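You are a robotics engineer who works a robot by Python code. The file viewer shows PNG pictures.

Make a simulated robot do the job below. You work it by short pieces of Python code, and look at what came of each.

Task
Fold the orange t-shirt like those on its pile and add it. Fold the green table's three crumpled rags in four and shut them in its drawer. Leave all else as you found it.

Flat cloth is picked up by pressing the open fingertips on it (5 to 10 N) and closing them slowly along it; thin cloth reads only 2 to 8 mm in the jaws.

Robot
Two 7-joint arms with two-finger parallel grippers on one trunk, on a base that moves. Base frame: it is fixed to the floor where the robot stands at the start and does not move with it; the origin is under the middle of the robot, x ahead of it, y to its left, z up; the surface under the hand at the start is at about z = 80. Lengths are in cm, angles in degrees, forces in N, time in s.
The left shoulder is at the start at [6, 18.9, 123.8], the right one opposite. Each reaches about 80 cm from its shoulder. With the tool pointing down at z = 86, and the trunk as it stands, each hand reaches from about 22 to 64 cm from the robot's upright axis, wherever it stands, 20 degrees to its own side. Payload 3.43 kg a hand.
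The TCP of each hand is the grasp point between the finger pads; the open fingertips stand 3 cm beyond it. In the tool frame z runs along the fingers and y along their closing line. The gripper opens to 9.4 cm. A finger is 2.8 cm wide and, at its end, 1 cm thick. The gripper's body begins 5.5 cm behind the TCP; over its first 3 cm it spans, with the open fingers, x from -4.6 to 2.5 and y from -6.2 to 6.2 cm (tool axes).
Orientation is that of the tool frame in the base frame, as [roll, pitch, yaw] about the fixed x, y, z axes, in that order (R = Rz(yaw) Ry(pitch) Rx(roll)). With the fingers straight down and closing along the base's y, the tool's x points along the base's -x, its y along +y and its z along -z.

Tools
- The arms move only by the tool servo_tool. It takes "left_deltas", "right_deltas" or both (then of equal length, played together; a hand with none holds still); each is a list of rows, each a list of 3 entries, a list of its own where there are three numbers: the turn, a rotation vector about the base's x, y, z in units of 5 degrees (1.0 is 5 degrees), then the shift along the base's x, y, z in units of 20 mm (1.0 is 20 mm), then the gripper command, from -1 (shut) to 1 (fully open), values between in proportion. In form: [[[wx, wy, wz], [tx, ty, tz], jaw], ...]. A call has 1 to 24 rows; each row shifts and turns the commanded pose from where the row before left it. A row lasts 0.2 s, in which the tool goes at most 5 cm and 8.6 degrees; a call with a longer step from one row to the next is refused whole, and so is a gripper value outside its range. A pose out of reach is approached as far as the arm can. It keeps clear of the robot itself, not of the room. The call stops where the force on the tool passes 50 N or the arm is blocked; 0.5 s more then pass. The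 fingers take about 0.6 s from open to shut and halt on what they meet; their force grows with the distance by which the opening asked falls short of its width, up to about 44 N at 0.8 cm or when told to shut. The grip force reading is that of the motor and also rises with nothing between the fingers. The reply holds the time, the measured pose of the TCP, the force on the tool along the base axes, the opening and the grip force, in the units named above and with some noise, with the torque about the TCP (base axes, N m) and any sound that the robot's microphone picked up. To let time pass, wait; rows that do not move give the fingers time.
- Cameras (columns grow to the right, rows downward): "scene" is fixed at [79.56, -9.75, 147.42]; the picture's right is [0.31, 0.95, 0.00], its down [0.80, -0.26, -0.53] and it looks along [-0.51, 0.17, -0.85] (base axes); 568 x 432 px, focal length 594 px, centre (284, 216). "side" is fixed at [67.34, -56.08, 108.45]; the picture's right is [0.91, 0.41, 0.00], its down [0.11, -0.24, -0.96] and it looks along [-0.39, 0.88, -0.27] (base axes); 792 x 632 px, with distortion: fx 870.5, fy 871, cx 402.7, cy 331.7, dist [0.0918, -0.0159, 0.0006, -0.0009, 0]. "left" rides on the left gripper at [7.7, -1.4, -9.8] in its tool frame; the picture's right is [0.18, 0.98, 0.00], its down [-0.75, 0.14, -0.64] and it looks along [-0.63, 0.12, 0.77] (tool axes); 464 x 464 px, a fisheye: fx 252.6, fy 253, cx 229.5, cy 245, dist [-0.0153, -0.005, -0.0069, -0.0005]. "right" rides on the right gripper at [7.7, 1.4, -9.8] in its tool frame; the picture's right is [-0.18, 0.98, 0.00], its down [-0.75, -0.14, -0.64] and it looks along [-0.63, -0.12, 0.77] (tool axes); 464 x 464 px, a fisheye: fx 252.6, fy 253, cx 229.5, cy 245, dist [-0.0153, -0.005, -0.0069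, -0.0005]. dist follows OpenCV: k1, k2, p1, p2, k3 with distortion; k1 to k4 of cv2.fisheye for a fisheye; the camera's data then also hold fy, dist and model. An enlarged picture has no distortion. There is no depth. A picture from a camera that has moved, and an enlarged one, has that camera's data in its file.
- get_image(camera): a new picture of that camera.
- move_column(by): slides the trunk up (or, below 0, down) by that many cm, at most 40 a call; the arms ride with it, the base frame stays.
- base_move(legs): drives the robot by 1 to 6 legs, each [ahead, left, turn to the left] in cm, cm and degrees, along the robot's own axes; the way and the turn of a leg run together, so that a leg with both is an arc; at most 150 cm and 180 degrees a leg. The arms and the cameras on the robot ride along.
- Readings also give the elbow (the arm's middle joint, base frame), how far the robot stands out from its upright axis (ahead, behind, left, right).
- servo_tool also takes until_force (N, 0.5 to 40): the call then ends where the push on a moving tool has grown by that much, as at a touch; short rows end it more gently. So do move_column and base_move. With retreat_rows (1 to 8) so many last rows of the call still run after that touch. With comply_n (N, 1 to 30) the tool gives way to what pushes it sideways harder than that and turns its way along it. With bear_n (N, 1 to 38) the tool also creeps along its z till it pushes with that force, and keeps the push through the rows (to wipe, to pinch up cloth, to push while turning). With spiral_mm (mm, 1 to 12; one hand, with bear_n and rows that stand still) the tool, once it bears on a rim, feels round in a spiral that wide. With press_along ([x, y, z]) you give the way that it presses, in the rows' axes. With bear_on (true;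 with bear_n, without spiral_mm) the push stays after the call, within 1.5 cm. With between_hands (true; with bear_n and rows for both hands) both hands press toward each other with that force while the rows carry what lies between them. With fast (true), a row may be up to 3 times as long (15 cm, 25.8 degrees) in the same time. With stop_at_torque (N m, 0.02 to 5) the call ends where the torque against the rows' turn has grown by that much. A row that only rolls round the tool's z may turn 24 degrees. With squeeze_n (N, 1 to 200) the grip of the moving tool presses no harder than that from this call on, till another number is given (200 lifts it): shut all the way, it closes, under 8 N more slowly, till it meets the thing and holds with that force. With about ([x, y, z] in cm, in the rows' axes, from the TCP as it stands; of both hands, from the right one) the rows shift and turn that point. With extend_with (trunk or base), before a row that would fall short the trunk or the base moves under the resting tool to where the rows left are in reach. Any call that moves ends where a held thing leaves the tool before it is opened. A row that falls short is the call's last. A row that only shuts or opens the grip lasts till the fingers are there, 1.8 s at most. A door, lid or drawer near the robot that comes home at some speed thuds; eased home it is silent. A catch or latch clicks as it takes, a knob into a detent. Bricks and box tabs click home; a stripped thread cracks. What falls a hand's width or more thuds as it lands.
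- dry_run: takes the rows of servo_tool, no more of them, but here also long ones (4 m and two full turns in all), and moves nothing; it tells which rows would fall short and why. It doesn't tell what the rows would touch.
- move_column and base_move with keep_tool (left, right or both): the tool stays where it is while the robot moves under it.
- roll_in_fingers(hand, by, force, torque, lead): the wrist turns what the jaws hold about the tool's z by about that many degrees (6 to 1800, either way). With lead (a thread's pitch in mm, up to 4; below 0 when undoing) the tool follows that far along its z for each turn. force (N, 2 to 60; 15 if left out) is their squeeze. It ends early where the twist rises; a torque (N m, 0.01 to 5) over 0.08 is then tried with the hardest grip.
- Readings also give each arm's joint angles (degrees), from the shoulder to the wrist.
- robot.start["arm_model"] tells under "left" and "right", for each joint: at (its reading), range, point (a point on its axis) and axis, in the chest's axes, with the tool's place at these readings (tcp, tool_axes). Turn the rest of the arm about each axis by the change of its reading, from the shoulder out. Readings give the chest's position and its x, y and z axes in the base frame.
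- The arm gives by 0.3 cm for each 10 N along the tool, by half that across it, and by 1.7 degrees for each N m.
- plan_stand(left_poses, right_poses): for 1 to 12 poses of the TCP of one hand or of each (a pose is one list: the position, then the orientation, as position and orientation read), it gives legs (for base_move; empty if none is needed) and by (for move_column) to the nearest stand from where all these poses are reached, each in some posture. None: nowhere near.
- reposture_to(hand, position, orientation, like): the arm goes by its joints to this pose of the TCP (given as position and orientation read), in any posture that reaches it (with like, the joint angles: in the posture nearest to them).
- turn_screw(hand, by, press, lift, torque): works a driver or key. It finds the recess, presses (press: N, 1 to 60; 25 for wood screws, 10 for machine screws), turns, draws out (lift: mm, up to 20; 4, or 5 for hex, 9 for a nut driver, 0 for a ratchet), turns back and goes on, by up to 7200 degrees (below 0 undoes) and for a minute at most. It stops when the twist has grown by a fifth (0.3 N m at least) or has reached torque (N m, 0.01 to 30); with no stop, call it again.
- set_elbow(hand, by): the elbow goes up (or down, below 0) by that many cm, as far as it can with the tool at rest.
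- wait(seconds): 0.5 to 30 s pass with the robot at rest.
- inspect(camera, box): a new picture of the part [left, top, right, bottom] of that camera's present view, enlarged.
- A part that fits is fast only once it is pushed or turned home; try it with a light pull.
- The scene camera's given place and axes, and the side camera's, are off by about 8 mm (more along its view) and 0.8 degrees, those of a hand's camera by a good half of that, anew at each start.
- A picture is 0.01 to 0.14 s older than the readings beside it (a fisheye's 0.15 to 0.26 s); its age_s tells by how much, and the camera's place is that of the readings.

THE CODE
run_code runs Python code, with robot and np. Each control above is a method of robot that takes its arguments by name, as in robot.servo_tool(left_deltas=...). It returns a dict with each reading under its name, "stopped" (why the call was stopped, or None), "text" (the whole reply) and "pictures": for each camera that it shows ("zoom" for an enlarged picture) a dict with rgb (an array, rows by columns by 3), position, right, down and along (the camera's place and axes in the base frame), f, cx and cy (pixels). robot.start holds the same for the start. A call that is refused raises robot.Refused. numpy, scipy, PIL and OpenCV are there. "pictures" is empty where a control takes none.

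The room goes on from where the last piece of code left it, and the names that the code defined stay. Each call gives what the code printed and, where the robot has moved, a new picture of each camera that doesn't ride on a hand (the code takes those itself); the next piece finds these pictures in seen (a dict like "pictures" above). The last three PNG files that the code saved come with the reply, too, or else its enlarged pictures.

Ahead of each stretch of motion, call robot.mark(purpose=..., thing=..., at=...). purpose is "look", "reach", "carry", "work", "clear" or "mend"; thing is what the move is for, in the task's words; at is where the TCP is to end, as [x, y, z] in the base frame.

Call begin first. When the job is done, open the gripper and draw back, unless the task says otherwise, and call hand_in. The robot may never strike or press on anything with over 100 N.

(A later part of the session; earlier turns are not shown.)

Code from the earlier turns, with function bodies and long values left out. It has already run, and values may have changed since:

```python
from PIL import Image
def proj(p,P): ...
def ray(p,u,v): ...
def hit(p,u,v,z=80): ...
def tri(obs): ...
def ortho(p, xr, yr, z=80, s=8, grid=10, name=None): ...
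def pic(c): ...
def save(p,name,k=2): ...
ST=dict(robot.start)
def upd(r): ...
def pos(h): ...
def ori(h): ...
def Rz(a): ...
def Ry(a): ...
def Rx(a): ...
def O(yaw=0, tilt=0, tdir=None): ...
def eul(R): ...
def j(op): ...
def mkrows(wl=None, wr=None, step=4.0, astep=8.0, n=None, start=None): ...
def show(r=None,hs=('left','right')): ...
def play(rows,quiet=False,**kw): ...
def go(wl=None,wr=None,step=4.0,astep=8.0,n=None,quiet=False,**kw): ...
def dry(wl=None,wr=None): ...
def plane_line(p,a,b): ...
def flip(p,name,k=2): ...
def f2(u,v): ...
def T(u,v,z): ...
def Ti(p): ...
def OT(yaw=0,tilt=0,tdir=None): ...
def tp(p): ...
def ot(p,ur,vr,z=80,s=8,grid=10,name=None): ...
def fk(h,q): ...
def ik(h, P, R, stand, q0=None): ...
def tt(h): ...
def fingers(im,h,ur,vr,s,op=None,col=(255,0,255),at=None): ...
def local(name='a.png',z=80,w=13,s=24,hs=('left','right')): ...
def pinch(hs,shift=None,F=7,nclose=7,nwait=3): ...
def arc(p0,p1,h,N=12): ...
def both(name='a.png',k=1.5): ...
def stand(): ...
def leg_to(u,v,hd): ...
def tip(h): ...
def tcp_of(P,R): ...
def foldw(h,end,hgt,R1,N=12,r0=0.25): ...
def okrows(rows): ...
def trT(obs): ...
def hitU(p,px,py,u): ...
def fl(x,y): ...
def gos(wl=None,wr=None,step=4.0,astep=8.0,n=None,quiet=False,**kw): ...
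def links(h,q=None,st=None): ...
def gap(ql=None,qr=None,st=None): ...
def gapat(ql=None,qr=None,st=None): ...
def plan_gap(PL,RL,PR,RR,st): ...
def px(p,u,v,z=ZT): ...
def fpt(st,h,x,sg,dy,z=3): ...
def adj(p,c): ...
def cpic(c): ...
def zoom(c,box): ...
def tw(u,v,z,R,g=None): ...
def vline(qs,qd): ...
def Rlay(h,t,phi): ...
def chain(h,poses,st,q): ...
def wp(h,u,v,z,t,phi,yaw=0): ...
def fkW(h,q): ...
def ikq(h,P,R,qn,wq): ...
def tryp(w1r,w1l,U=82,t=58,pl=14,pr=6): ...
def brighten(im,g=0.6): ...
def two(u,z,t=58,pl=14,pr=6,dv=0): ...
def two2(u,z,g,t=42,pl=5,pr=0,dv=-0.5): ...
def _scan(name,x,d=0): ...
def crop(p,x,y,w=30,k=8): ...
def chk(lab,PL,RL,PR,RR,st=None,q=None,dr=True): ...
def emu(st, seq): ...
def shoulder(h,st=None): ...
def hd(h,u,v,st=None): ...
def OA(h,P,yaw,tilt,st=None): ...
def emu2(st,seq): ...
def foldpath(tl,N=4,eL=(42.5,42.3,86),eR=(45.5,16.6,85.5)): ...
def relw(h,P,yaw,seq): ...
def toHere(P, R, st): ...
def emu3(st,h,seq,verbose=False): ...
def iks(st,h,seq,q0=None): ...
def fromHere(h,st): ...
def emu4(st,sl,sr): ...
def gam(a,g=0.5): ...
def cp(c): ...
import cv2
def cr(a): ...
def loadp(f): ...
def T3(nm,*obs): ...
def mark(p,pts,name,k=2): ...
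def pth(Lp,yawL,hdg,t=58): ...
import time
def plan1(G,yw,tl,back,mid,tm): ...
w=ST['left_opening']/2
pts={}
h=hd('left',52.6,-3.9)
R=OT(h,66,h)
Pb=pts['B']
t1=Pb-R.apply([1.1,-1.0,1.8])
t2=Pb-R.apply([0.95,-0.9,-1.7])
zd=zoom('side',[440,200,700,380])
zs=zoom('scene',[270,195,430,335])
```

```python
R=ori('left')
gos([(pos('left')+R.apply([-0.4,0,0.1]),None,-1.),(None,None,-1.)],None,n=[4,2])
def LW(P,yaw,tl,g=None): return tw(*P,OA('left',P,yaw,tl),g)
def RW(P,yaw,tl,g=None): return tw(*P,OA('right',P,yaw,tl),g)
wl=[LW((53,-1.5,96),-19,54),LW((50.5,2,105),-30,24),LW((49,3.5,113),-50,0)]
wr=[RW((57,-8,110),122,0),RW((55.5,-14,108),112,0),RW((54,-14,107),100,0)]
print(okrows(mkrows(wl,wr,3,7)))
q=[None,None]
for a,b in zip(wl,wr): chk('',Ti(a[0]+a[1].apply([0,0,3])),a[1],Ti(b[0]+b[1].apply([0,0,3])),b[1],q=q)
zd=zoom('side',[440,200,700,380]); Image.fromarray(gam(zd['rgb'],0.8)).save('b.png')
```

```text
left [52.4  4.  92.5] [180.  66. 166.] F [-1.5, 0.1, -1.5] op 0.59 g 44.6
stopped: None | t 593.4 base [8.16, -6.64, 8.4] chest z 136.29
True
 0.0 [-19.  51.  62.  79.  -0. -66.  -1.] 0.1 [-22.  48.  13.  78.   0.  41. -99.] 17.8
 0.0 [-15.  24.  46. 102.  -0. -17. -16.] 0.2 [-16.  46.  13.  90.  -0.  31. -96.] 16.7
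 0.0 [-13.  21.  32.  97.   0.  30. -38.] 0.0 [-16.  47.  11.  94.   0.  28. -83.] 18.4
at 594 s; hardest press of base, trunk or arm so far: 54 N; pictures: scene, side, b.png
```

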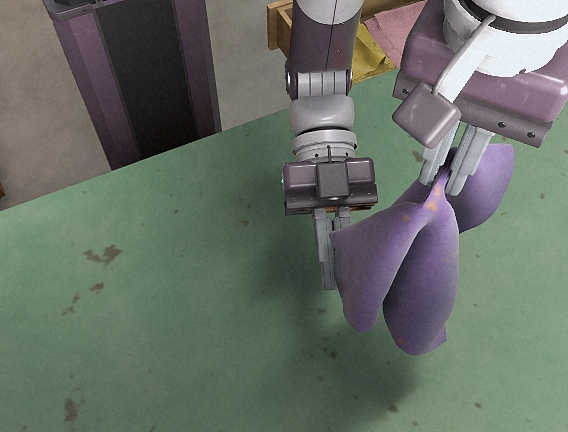

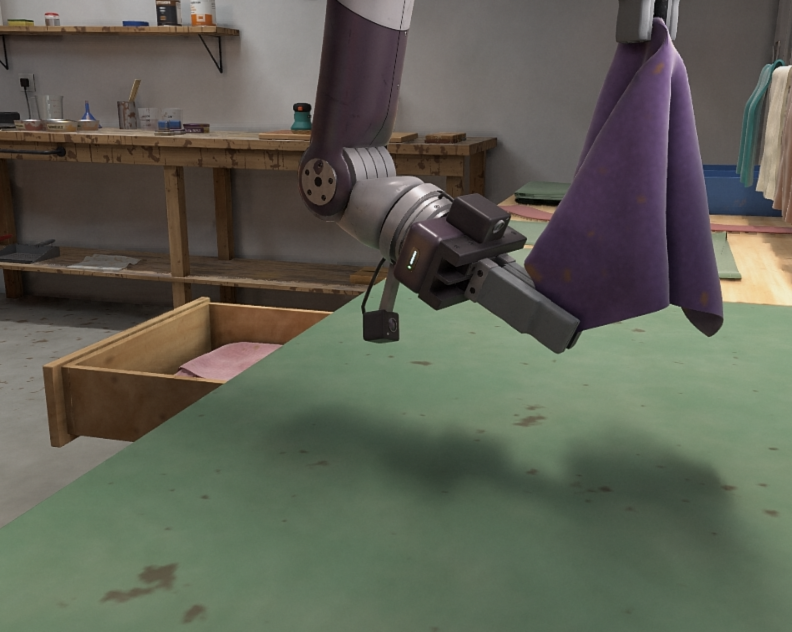

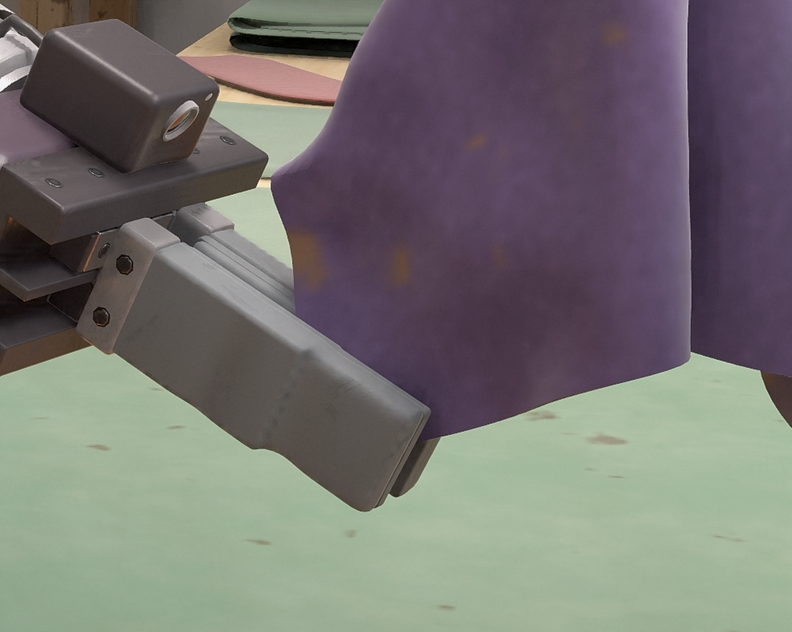

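```python
robot.mark(purpose='mend',thing='purple rag',at=np.round(wl[-1][0],1).tolist())
gos(wl,wr,step=3,astep=7)
print(ST['left_joint angles'],ST['right_joint angles'],gap())
```

```text
left [ 48.2   9.8 115.9] [180.  -0. 138.] F [3.5, -4.1, -3.7] op 0.59 g 44.4
right [ 55.4  -6.8 110.1] [-180.    0.  -73.] F [-1.4, 4.5, 3.1] op 0.26 g 17.8
stopped: None | t 598.2 base [8.16, -6.64, 8.4] chest z 136.34
[-13.4, 1.8, 68.3, 68.2, -0.6, 41.9, -37.0] [-16.1, 40.8, 21.8, 88.0, 0.7, 29.1, -83.4] 18.0
at 598 s; hardest press of base, trunk or arm so far: 54 N; pictures: scene, side
```

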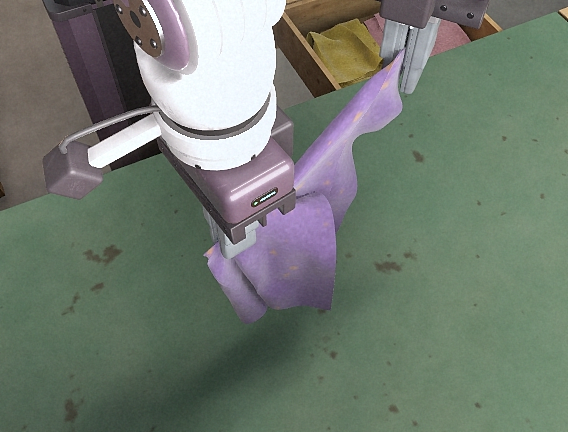

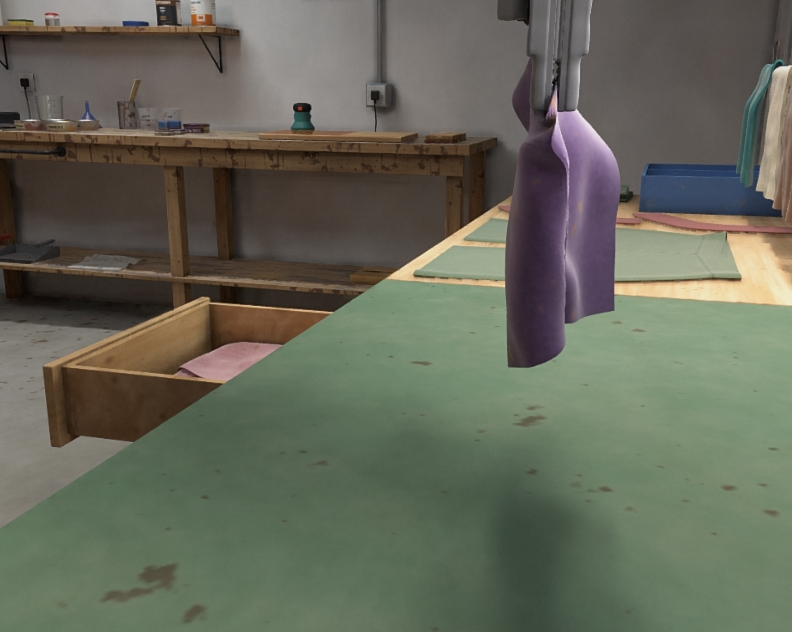

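```python
wl=[LW((49.3,2.5,113),-52,0),LW((50,1,116),-60,0),LW((51,0,119),-70,0)]
wr=[RW((54,-14,107.3),100,0,j(3.2)),RW((51,-20,108),75,0),RW((45,-23,102),30,0,j(4))]
robot.mark(purpose='mend',thing='purple rag',at=np.round(wl[-1][0],1).tolist())
gos(wl,wr,step=3,astep=8,n=[3,1,1])
print(ST['left_joint angles'],ST['right_joint angles'],gap())
both('c.png')
```

```text
left [ 50.5   6.7 122.1] [-180.    0.  117.] F [-2.5, -3.3, 0.9] op 0.59 g 46.2
right [ 47.5 -17.  104.9] [ 180.   -0. -142.] F [-0.2, 0.2, -0.1] op 4.03 g 0.1
stopped: None | t 602.9 base [8.16, -6.64, 8.4] chest z 136.7
[-17.1, 3.7, 57.7, 67.9, 0.3, 50.6, -54.4] [-5.3, 33.7, 37.1, 101.8, -0.2, 7.7, -24.1] 23.9
at 603 s; hardest press of base, trunk or arm so far: 54 N; pictures: scene, side, c.png
```

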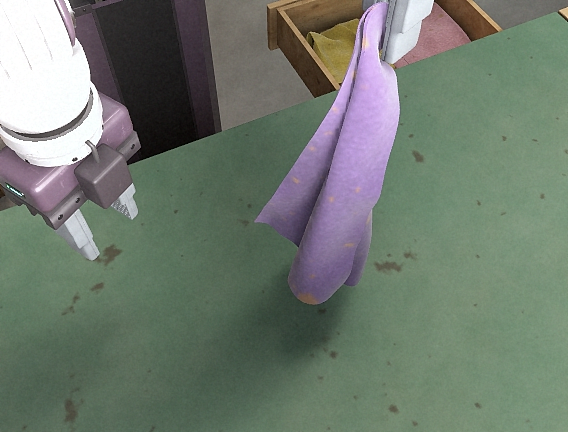

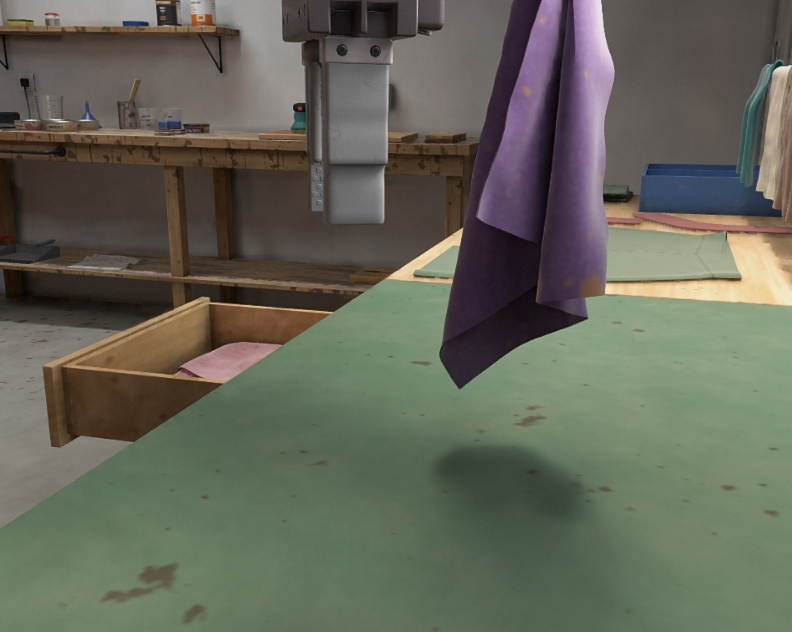

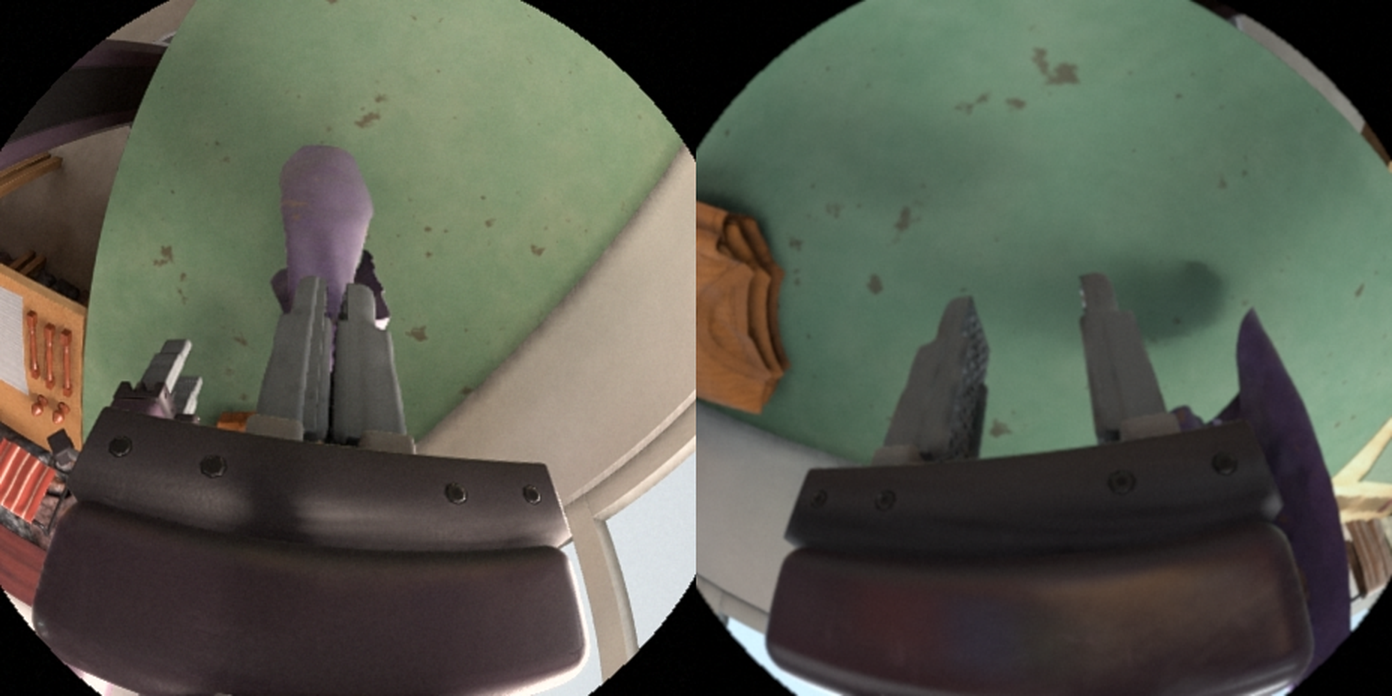

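```python
zs=zoom('scene',[230,130,400,320]); zd=zoom('side',[400,100,660,400]); zt=zoom('scene',[320,0,440,110])
Image.fromarray(zs['rgb']).resize((1136,864),Image.LANCZOS).save('a.png'); Image.fromarray(gam(zd['rgb'],0.7)).save('b.png'); Image.fromarray(zt['rgb']).resize((1136,864),Image.LANCZOS).save('c.png')
```

```text
at 606 s; hardest press of base, trunk or arm so far: 54 N; pictures: a.png, b.png, c.png
```

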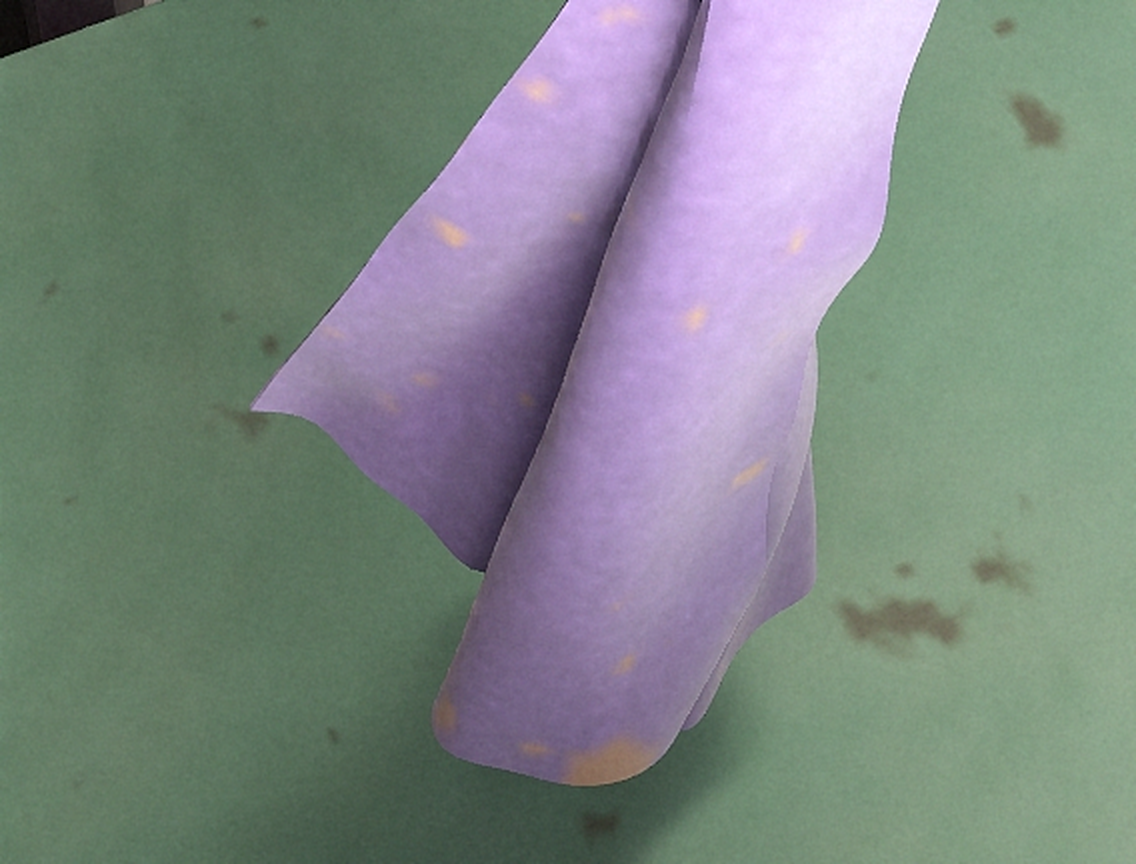

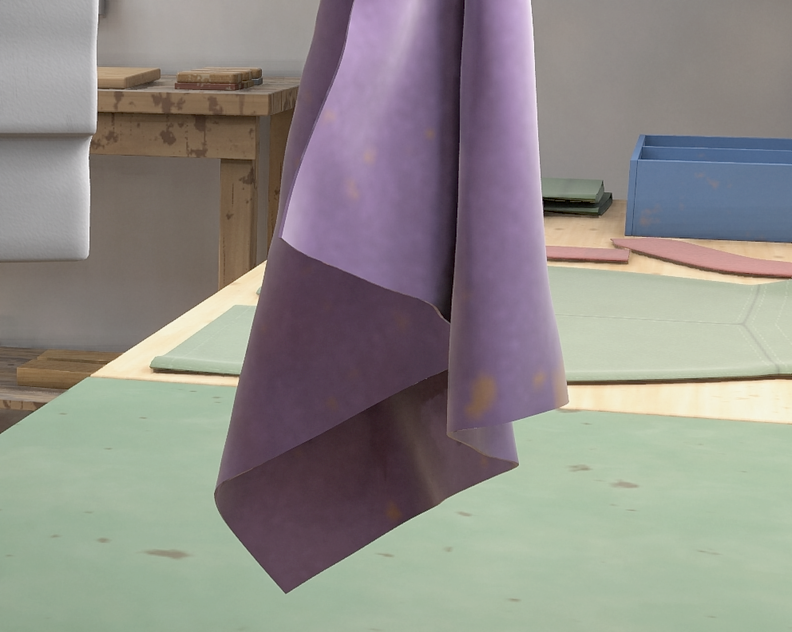

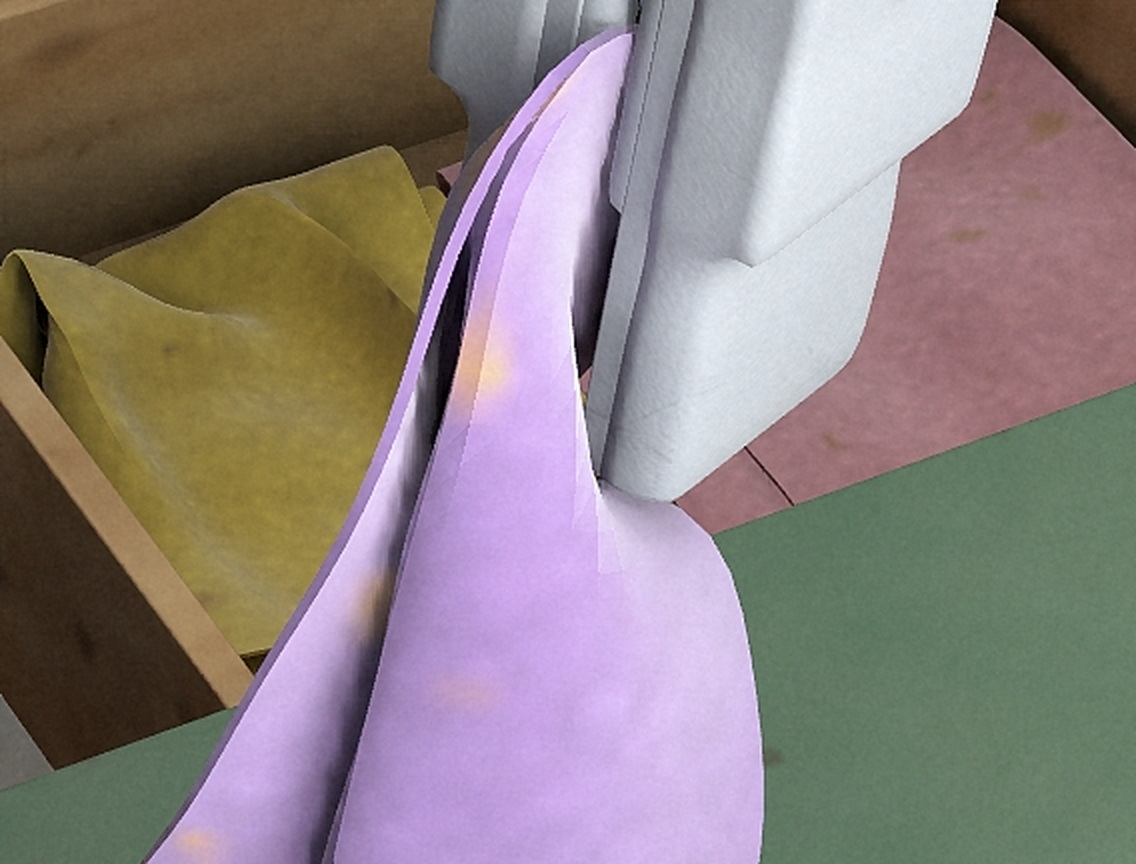

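```python
pts={}
for nm,a,b in(('C',(251,409),(282,237)),('CB',(400,222),(318,105)),('CD',(470,568),(440,312))):
    X,e=tri([(zs,a[0]/2,a[1]/2),(zd,*b)]); pts[nm]=X; print(nm,Ti(X).round(1),np.round(e,2))
def epi(p1,u,v,p2,zs_):
    return [(z,np.round(proj(p2,hit(p1,u,v,z))[:2]).tolist()) for z in zs_]
print(epi(zs,200,111,zd,(96,97,98,99,100,101,102))); print(epi(zs,185,236,zd,(91,92,93,94,95,96)))
print(hd('right',*Ti(pts['C'])[:2]))
```

```text
C [ 48.9 -10.8 100.7] [0.22 0.22]
CB [ 48.9  -7.1 104.5] [0.55 0.55]
CD [53.2 -7.7 98.2] [0.4 0.4]
[(96, [133.0, 336.0]), (97, [149.0, 310.0]), (98, [165.0, 284.0]), (99, [182.0, 257.0]), (100, [199.0, 229.0]), (101, [217.0, 201.0]), (102, [235.0, 172.0])]
[(91, [202.0, 500.0]), (92, [217.0, 474.0]), (93, [232.0, 448.0]), (94, [247.0, 422.0]), (95, [262.0, 395.0]), (96, [278.0, 367.0])]
23.753056222256074
at 606 s; hardest press of base, trunk or arm so far: 54 N; pictures: none, as the robot has not moved
```

```python
Pc=pts['C']; h=hd('right',*Ti(Pc)[:2])
for tl in (58,54):
    R=OT(h+6,tl,h)
    t1=Pc-R.apply([0.7,0,2.5]); t2=Pc-R.apply([0.7,0,-2.2])
    print(tl,Ti(t1).round(1),Ti(t2).round(1),[R.inv().apply(pts[k]-Pc).round(1) for k in('CB','CD')])
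    wr=[RW((45.5,-18,102.5),30,28,j(4.6)),(tcp_of(t1,R),R,j(5.2)),(tcp_of(t2,R),R,j(5.2))]
    print(okrows(mkrows(None,wr,3,6)))
    q=[None,None]
    for b in wr: chk('',Ti(tip('left')),ori('left'),Ti(b[0]+b[1].apply([0,0,3])),b[1],q=q)
```

```text
58 [ 47.2 -11.4 102.6] [ 50.9  -9.8 100.1] [array([-4.4,  3. , -0.8]), array([-0.7,  1. ,  5.7])]
right hand would fall short: row 4, 5, 7, 8, 9, 10, 11 (row 4: joint 3 at its end (1 is at the shoulder); short by 0.9 cm and 5.0 degrees; another posture of the arm reaches the last pose; with extend_with the robot looks for a place from which the rows are in reach)
False
 0.0 [-17.   4.  57.  68.   0.  50. -54.] 0.0 [-14.  20.  61. 105.   0. -34. -15.] 24.3
 0.0 [-17.   4.  57.  69.   0.  50. -54.] 0.0 [-23.  28.  82.  86.   0. -74.  -6.] 22.7
 0.1 [-17.   5.  57.  69.   0.  50. -54.] 0.0 [-23.  38.  75.  78.   0. -69.  -6.] 22.0
54 [ 47.4 -11.4 102.7] [ 50.8  -9.8 100. ] [array([-4.3,  3. , -1.1]), array([-1.1,  0.9,  5.7])]
right hand would fall short: row 4, 5, 7, 8, 9, 10 (row 4: joint 3 at its end (1 is at the shoulder); short by 0.9 cm and 5.0 degrees; another posture of the arm reaches the last pose; with extend_with the robot looks for a place from which the rows are in reach)
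False
 0.0 [-17.   4.  57.  68.   0.  50. -54.] 0.0 [-14.  20.  61. 105.   0. -34. -15.] 24.3
 0.0 [-17.   4.  57.  69.   0.  50. -54.] 0.0 [-23.  35.  66.  98.   0. -74.  -6.] 21.5
 0.1 [-17.   5.  57.  69.   0.  50. -54.] 0.0 [-23.  43.  62.  89.   0. -68.  -6.] 20.7
at 609 s; hardest press of base, trunk or arm so far: 54 N; pictures: scene, side
```

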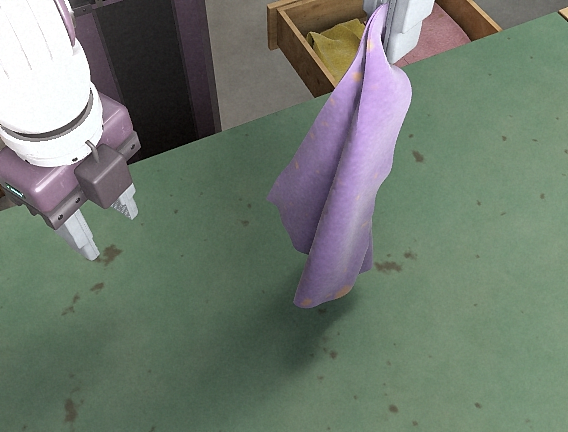

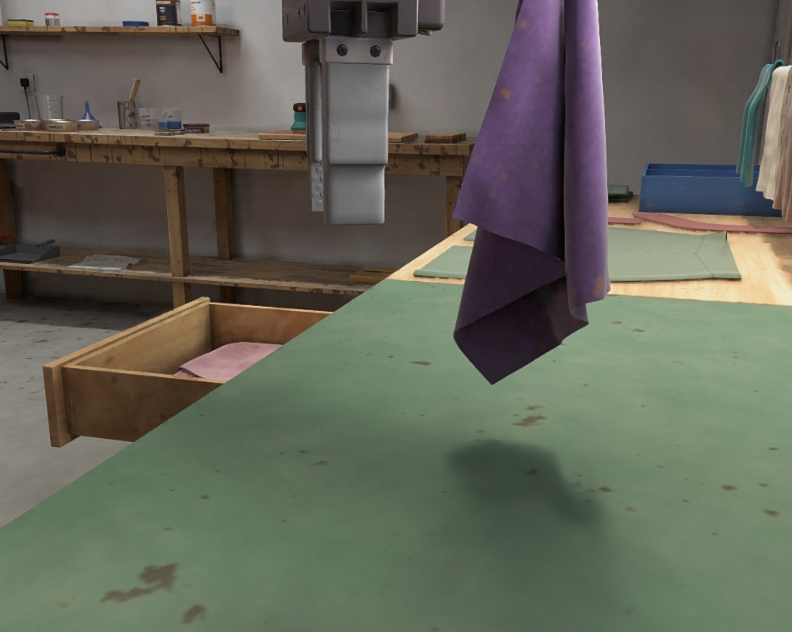

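```python
upd(robot.wait(seconds=5))
def purple(p):
    a=p['rgb'].astype(float); return (a[...,2]>a[...,1]*1.15)&(a[...,2]>a[...,0]*1.08)&(a[...,2]>45)
def leftmost(p,box):
    m=purple(p); x0,y0,x1,y1=box; mm=m[y0:y1,x0:x1]; ys,xs=np.nonzero(cv2.morphologyEx(mm.astype(np.uint8),cv2.MORPH_OPEN,np.ones((2,2),np.uint8))); i=xs.argmin(); return xs[i]+x0,ys[i]+y0
for k in range(6):
    p=cp('scene'); print(leftmost(p,(220,150,330,260)),end=' '); time.sleep(0.2)
zs=zoom('scene',[230,130,400,320]); zd=zoom('side',[400,100,660,400])
Image.fromarray(zs['rgb']).resize((1136,864),Image.LANCZOS).save('a.png'); Image.fromarray(gam(zd['rgb'],0.7)).save('b.png')
```

```text
(np.int64(270), np.int64(208)) (np.int64(265), np.int64(209)) (np.int64(267), np.int64(202)) (np.int64(262), np.int64(205)) (np.int64(263), np.int64(207)) (np.int64(262), np.int64(201))
at 619 s; hardest press of base, trunk or arm so far: 54 N; pictures: scene, side, a.png, b.png
```

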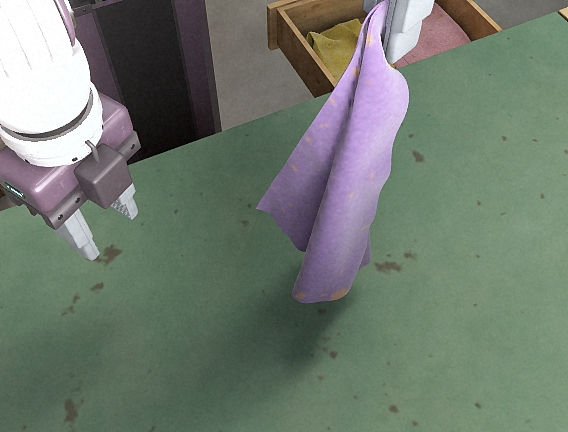

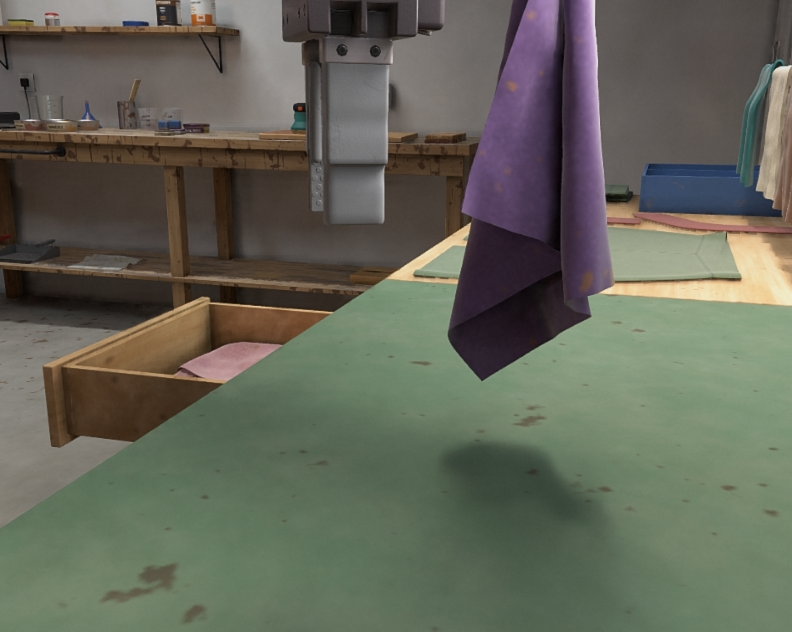

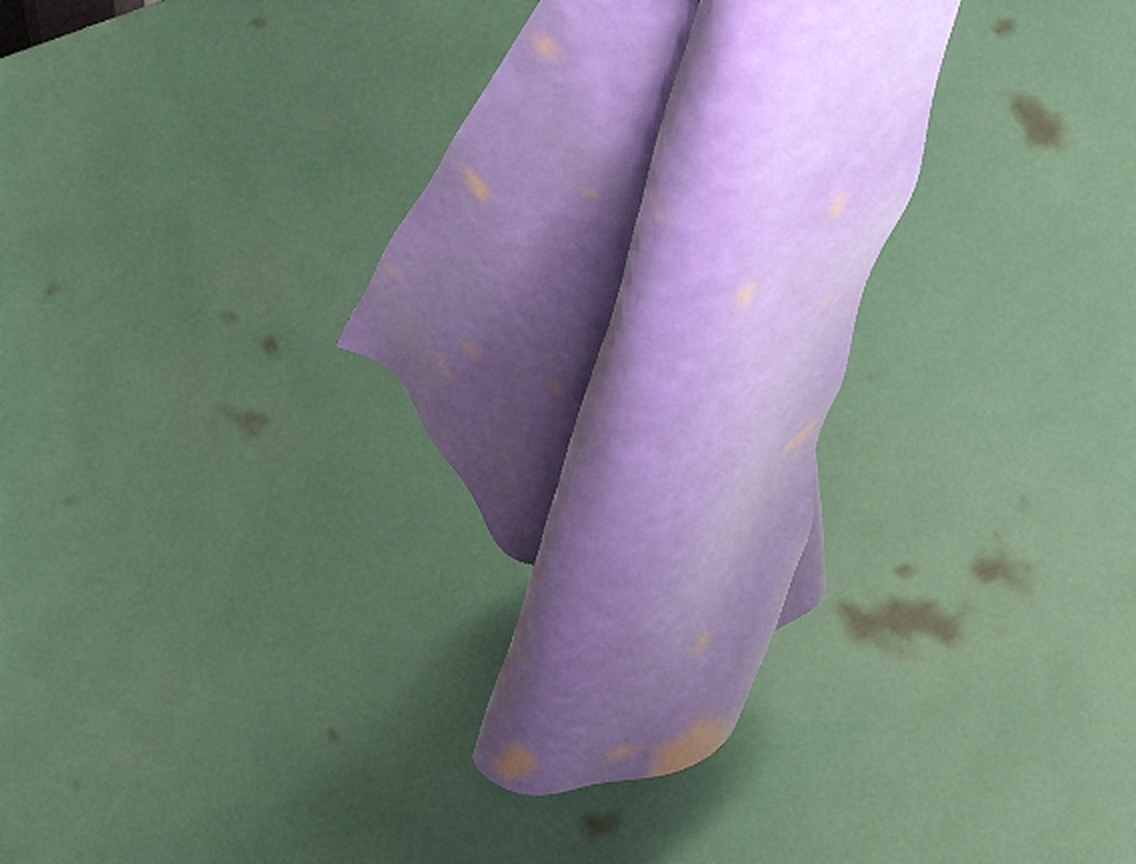

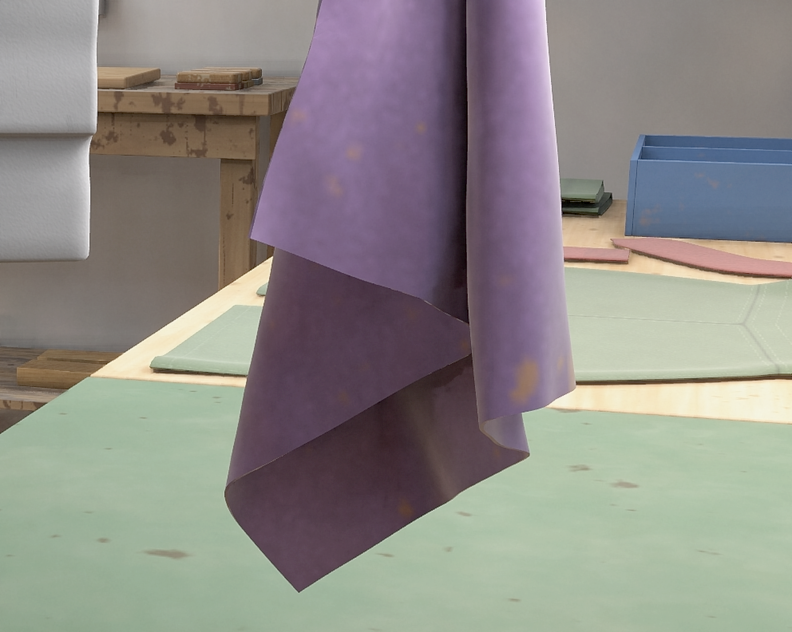

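```python
Pc0,e=tri([(zs,336/2,346/2),(zd,251,238)]); print(Ti(Pc0).round(1),e)
Cm=(Ti(Pc0)*2+Ti(pts['C']))/3; L0=Ti(tip('left')); L1=np.array([57,0.5,113.6]); C1=Cm+L1-L0; print(Cm,C1)
h=hd('right',*C1[:2]); R=OT(h+6,58,h); t1=T(*C1)-R.apply([0.7,0,5.0])
wl=[LW((L0+L1)/2,-70,0),LW(L1,-70,0)]
wr=[RW((47,-18,99.5),29,28,j(4.6)),(tcp_of(t1,R),R,j(5.4))]
print(Ti(t1), okrows(mkrows(wl+[wl[-1]],wr+[(tcp_of(T(*C1)-R.apply([0.7,0,-2.4]),R),R,j(5.4))],3,6)))
```

```text
[ 47.6  -8.4 100.2] [0.03453327923778977, 0.03453327923778569]
[ 48.02307596  -9.19899584 100.32785894] [53.98896645 -8.75305003 94.79765332]
right hand would fall short: row 4, 5, 7, 8, 9, 10, 11 (row 4: joint 3 at its end (1 is at the shoulder); short by 1.1 cm and 6.0 degrees; another posture of the arm reaches the last pose; with extend_with the robot looks for a place from which the rows are in reach)
[ 50.40887757 -10.22800976  98.03763132] False
at 621 s; hardest press of base, trunk or arm so far: 54 N; pictures: scene, side
```

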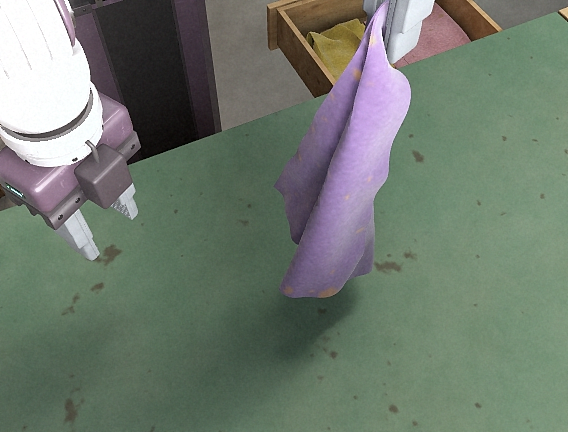

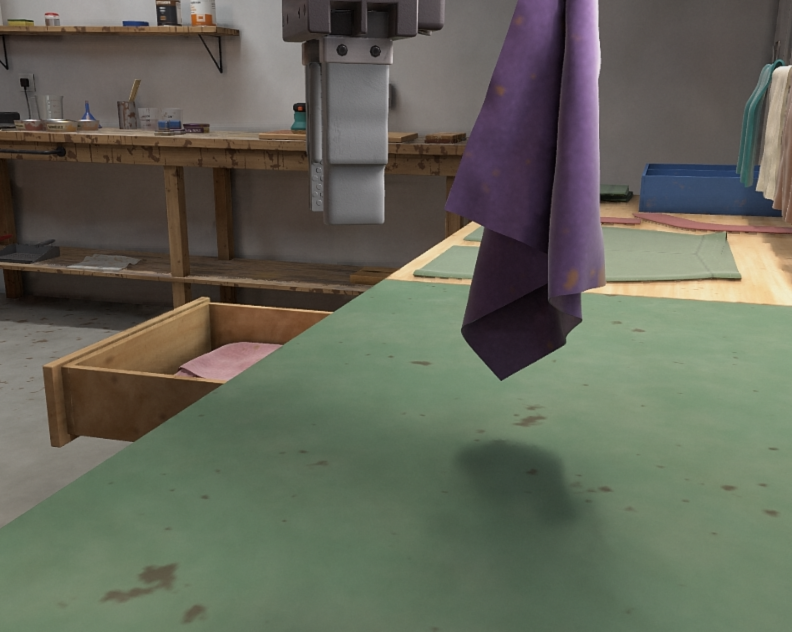

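```python
def path2(L1,tl=58,back=5.0,k=0):
    C1=Cm+np.array(L1)-L0; h=hd('right',*C1[:2]); R=OT(h+6,tl,h); t1=T(*C1)-R.apply([0.7,0,back])
    P0=Ti(tip('right')); d0=np.array([np.cos(np.radians(hd('right',*P0[:2]))),np.sin(np.radians(hd('right',*P0[:2]))),0])
    wr=[RW(P0+d0*2+[0,0,-1],30,20,j(4.4)),RW((48.5,-16,99),29,42,j(5)),(tcp_of(t1,R),R,j(5.4))]
    wl=[LW(L0+(np.array(L1)-L0)*f,-70,0) for f in(0.35,0.75,1)]
    return wl,wr,C1,R
for L1 in ((57,0.5,113.3),(58,0.5,113)):
    wl,wr,C1,R=path2(L1)
    print(L1,okrows(mkrows(wl+[wl[-1]],wr+[(tcp_of(T(*C1)-R.apply([0.7,0,-2.4]),R),R,j(5.4))],3,6)))
```

```text
(57, 0.5, 113.3) True
(58, 0.5, 113) True
at 624 s; hardest press of base, trunk or arm so far: 54 N; pictures: scene, side
```

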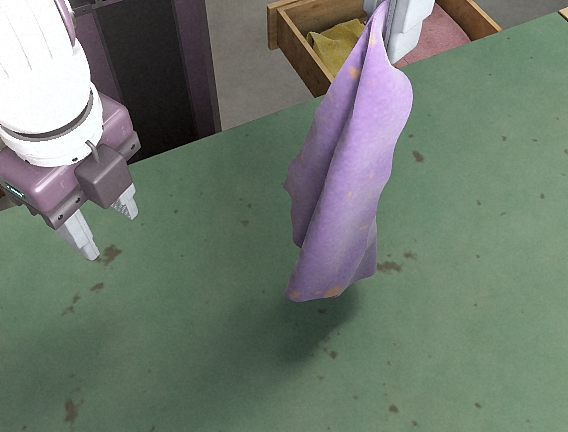

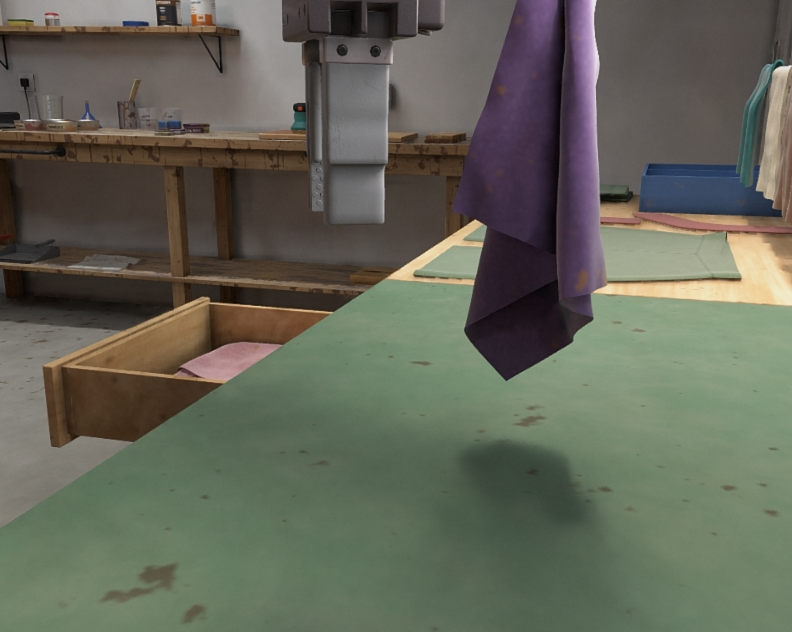

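```python
wl,wr,C1,R=path2((58,0.5,112.3),back=6.0)
robot.mark(purpose='mend',thing='purple rag',at=np.round(wr[-1][0],1).tolist())
gos(wl,wr,step=2.5,astep=6)
print(ST['left_joint angles'],ST['right_joint angles'],gap(),C1)
upd(robot.wait(seconds=1.5))
both('c.png')
```

```text
left [ 57.3   8.  115.2] [180.  -0. 118.] F [-1.0, -0.3, -1.2] op 0.59 g 43.8
right [49.4 -5.1 98.8] [-170.   57. -139.] F [0.1, -0.3, 0.9] op 5.44 g 0.1
stopped: None | t 627.5 base [8.16, -6.64, 8.4] chest z 136.8
[-14.5, 28.8, 47.1, 55.9, -0.6, 48.2, -55.8] [-23.0, 53.5, 60.8, 83.9, 1.1, -76.1, -5.7] 22.5 [54.98896645 -8.75305003 93.49765332]
at 629 s; hardest press of base, trunk or arm so far: 54 N; pictures: scene, side, c.png
```

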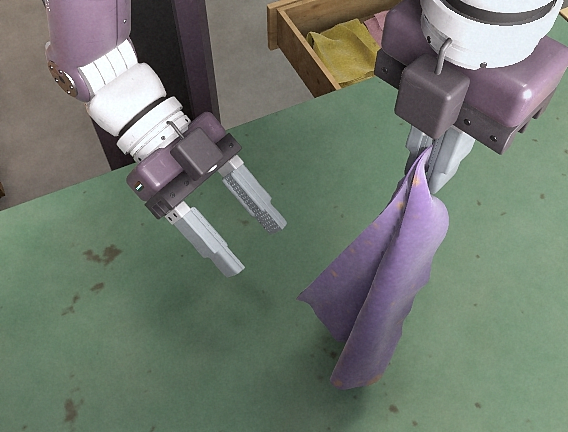

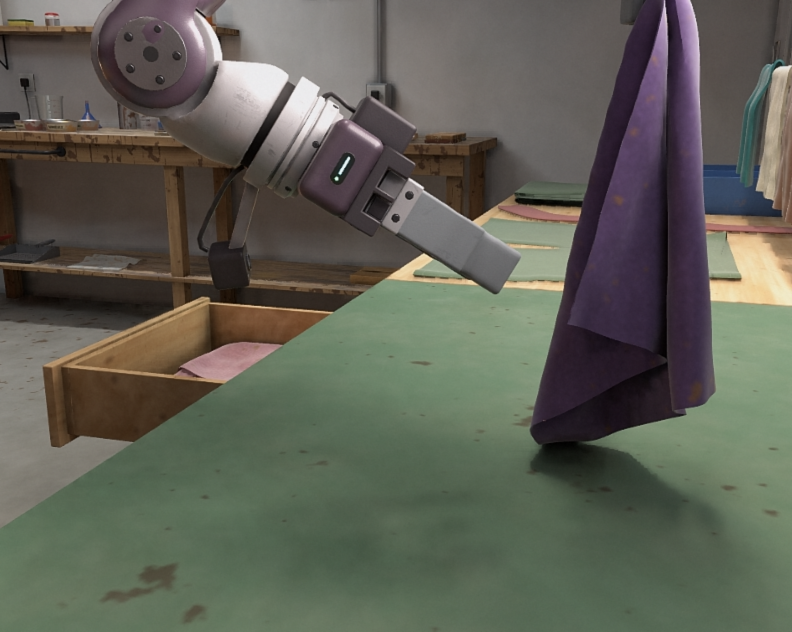

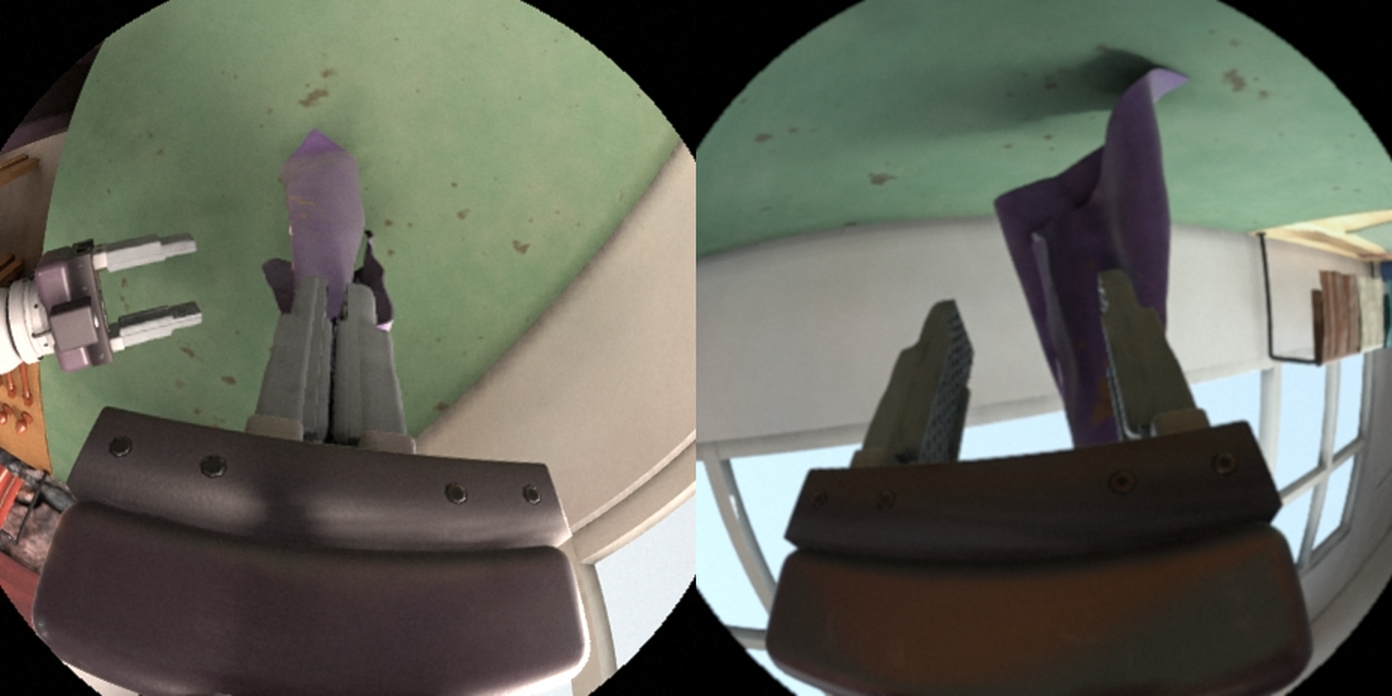

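```python
for k in range(5):
    p=cp('scene'); print(np.array(leftmost(p,(280,260,350,330))).tolist(),end=' '); time.sleep(0.15)
zs=zoom('scene',[270,240,390,350]); zd=zoom('side',[520,240,700,400])
Image.fromarray(zs['rgb']).save('a.png'); Image.fromarray(gam(zd['rgb'],0.6)).save('b.png'); print(leftmost(zs,(0,0,560,430)))
```

```text
[300, 300] [300, 301] [300, 301] [300, 301] [300, 300] (np.int64(156), np.int64(243))
at 630 s; hardest press of base, trunk or arm so far: 54 N; pictures: a.png, b.png
```

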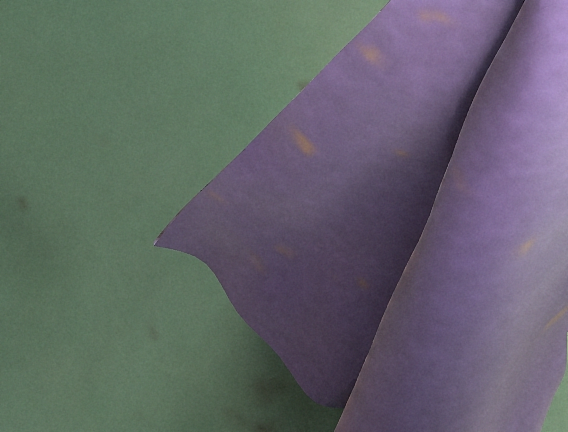

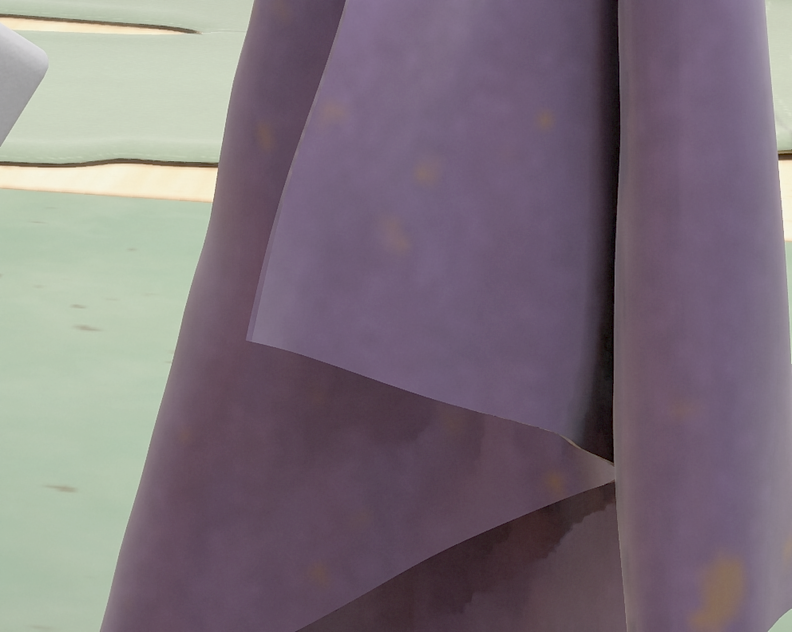

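```python
pts={}; R=ori('right')
for nm,a,b in(('C',(155,245),(249,340)),('s1',(215,194),(333,112)),('s2',(255,260),(394,236)),('s3',(285,251),(427,171)),('CD',(320,405),(560,435))):
    X,e=tri([(zs,*a),(zd,*b)]); pts[nm]=X; print(nm,Ti(X).round(1),np.round(e,2),R.inv().apply(X-tip('right')).round(1))
```

```text
C [55.3 -8.5 93. ] [0.03 0.03] [0.9 0.1 6.6]
s1 [56.3 -7.4 96.8] [0.09 0.09] [-3.1  0.4  5.8]
s2 [57.4 -6.8 94.6] [0.08 0.08] [-1.9  0.6  8. ]
s3 [57.9 -6.3 95.6] [0.05 0.05] [-3.2  0.8  8. ]
CD [60.4 -6.3 91.2] [0.07 0.07] [-0.5  0.  12.3]
at 630 s; hardest press of base, trunk or arm so far: 54 N; pictures: none, as the robot has not moved
```

```python
R=ori('right'); t2=pts['C']-R.apply([0.8,-0.2,-2.3])
robot.mark(purpose='mend',thing='purple rag',at=np.round(tcp_of(t2,R),1).tolist())
gos(None,[(tcp_of(t2,R),R,j(4.2)),(None,None,-1.),(None,None,-1.)],step=2,n=[1,4,2])
zs=zoom('scene',[250,220,400,360]); zd=zoom('side',[480,220,700,420])
Image.fromarray(zs['rgb']).save('a.png'); Image.fromarray(gam(zd['rgb'],0.6)).save('b.png'); both('c.png')
```

```text
right [55.7 -1.  94. ] [-171.   58. -139.] F [0.2, -0.2, 0.8] op 0.59 g 43.8
stopped: None | t 633.2 base [8.16, -6.64, 8.4] chest z 136.8
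at 634 s; hardest press of base, trunk or arm so far: 54 N; pictures: scene, side, a.png, b.png, c.png
```

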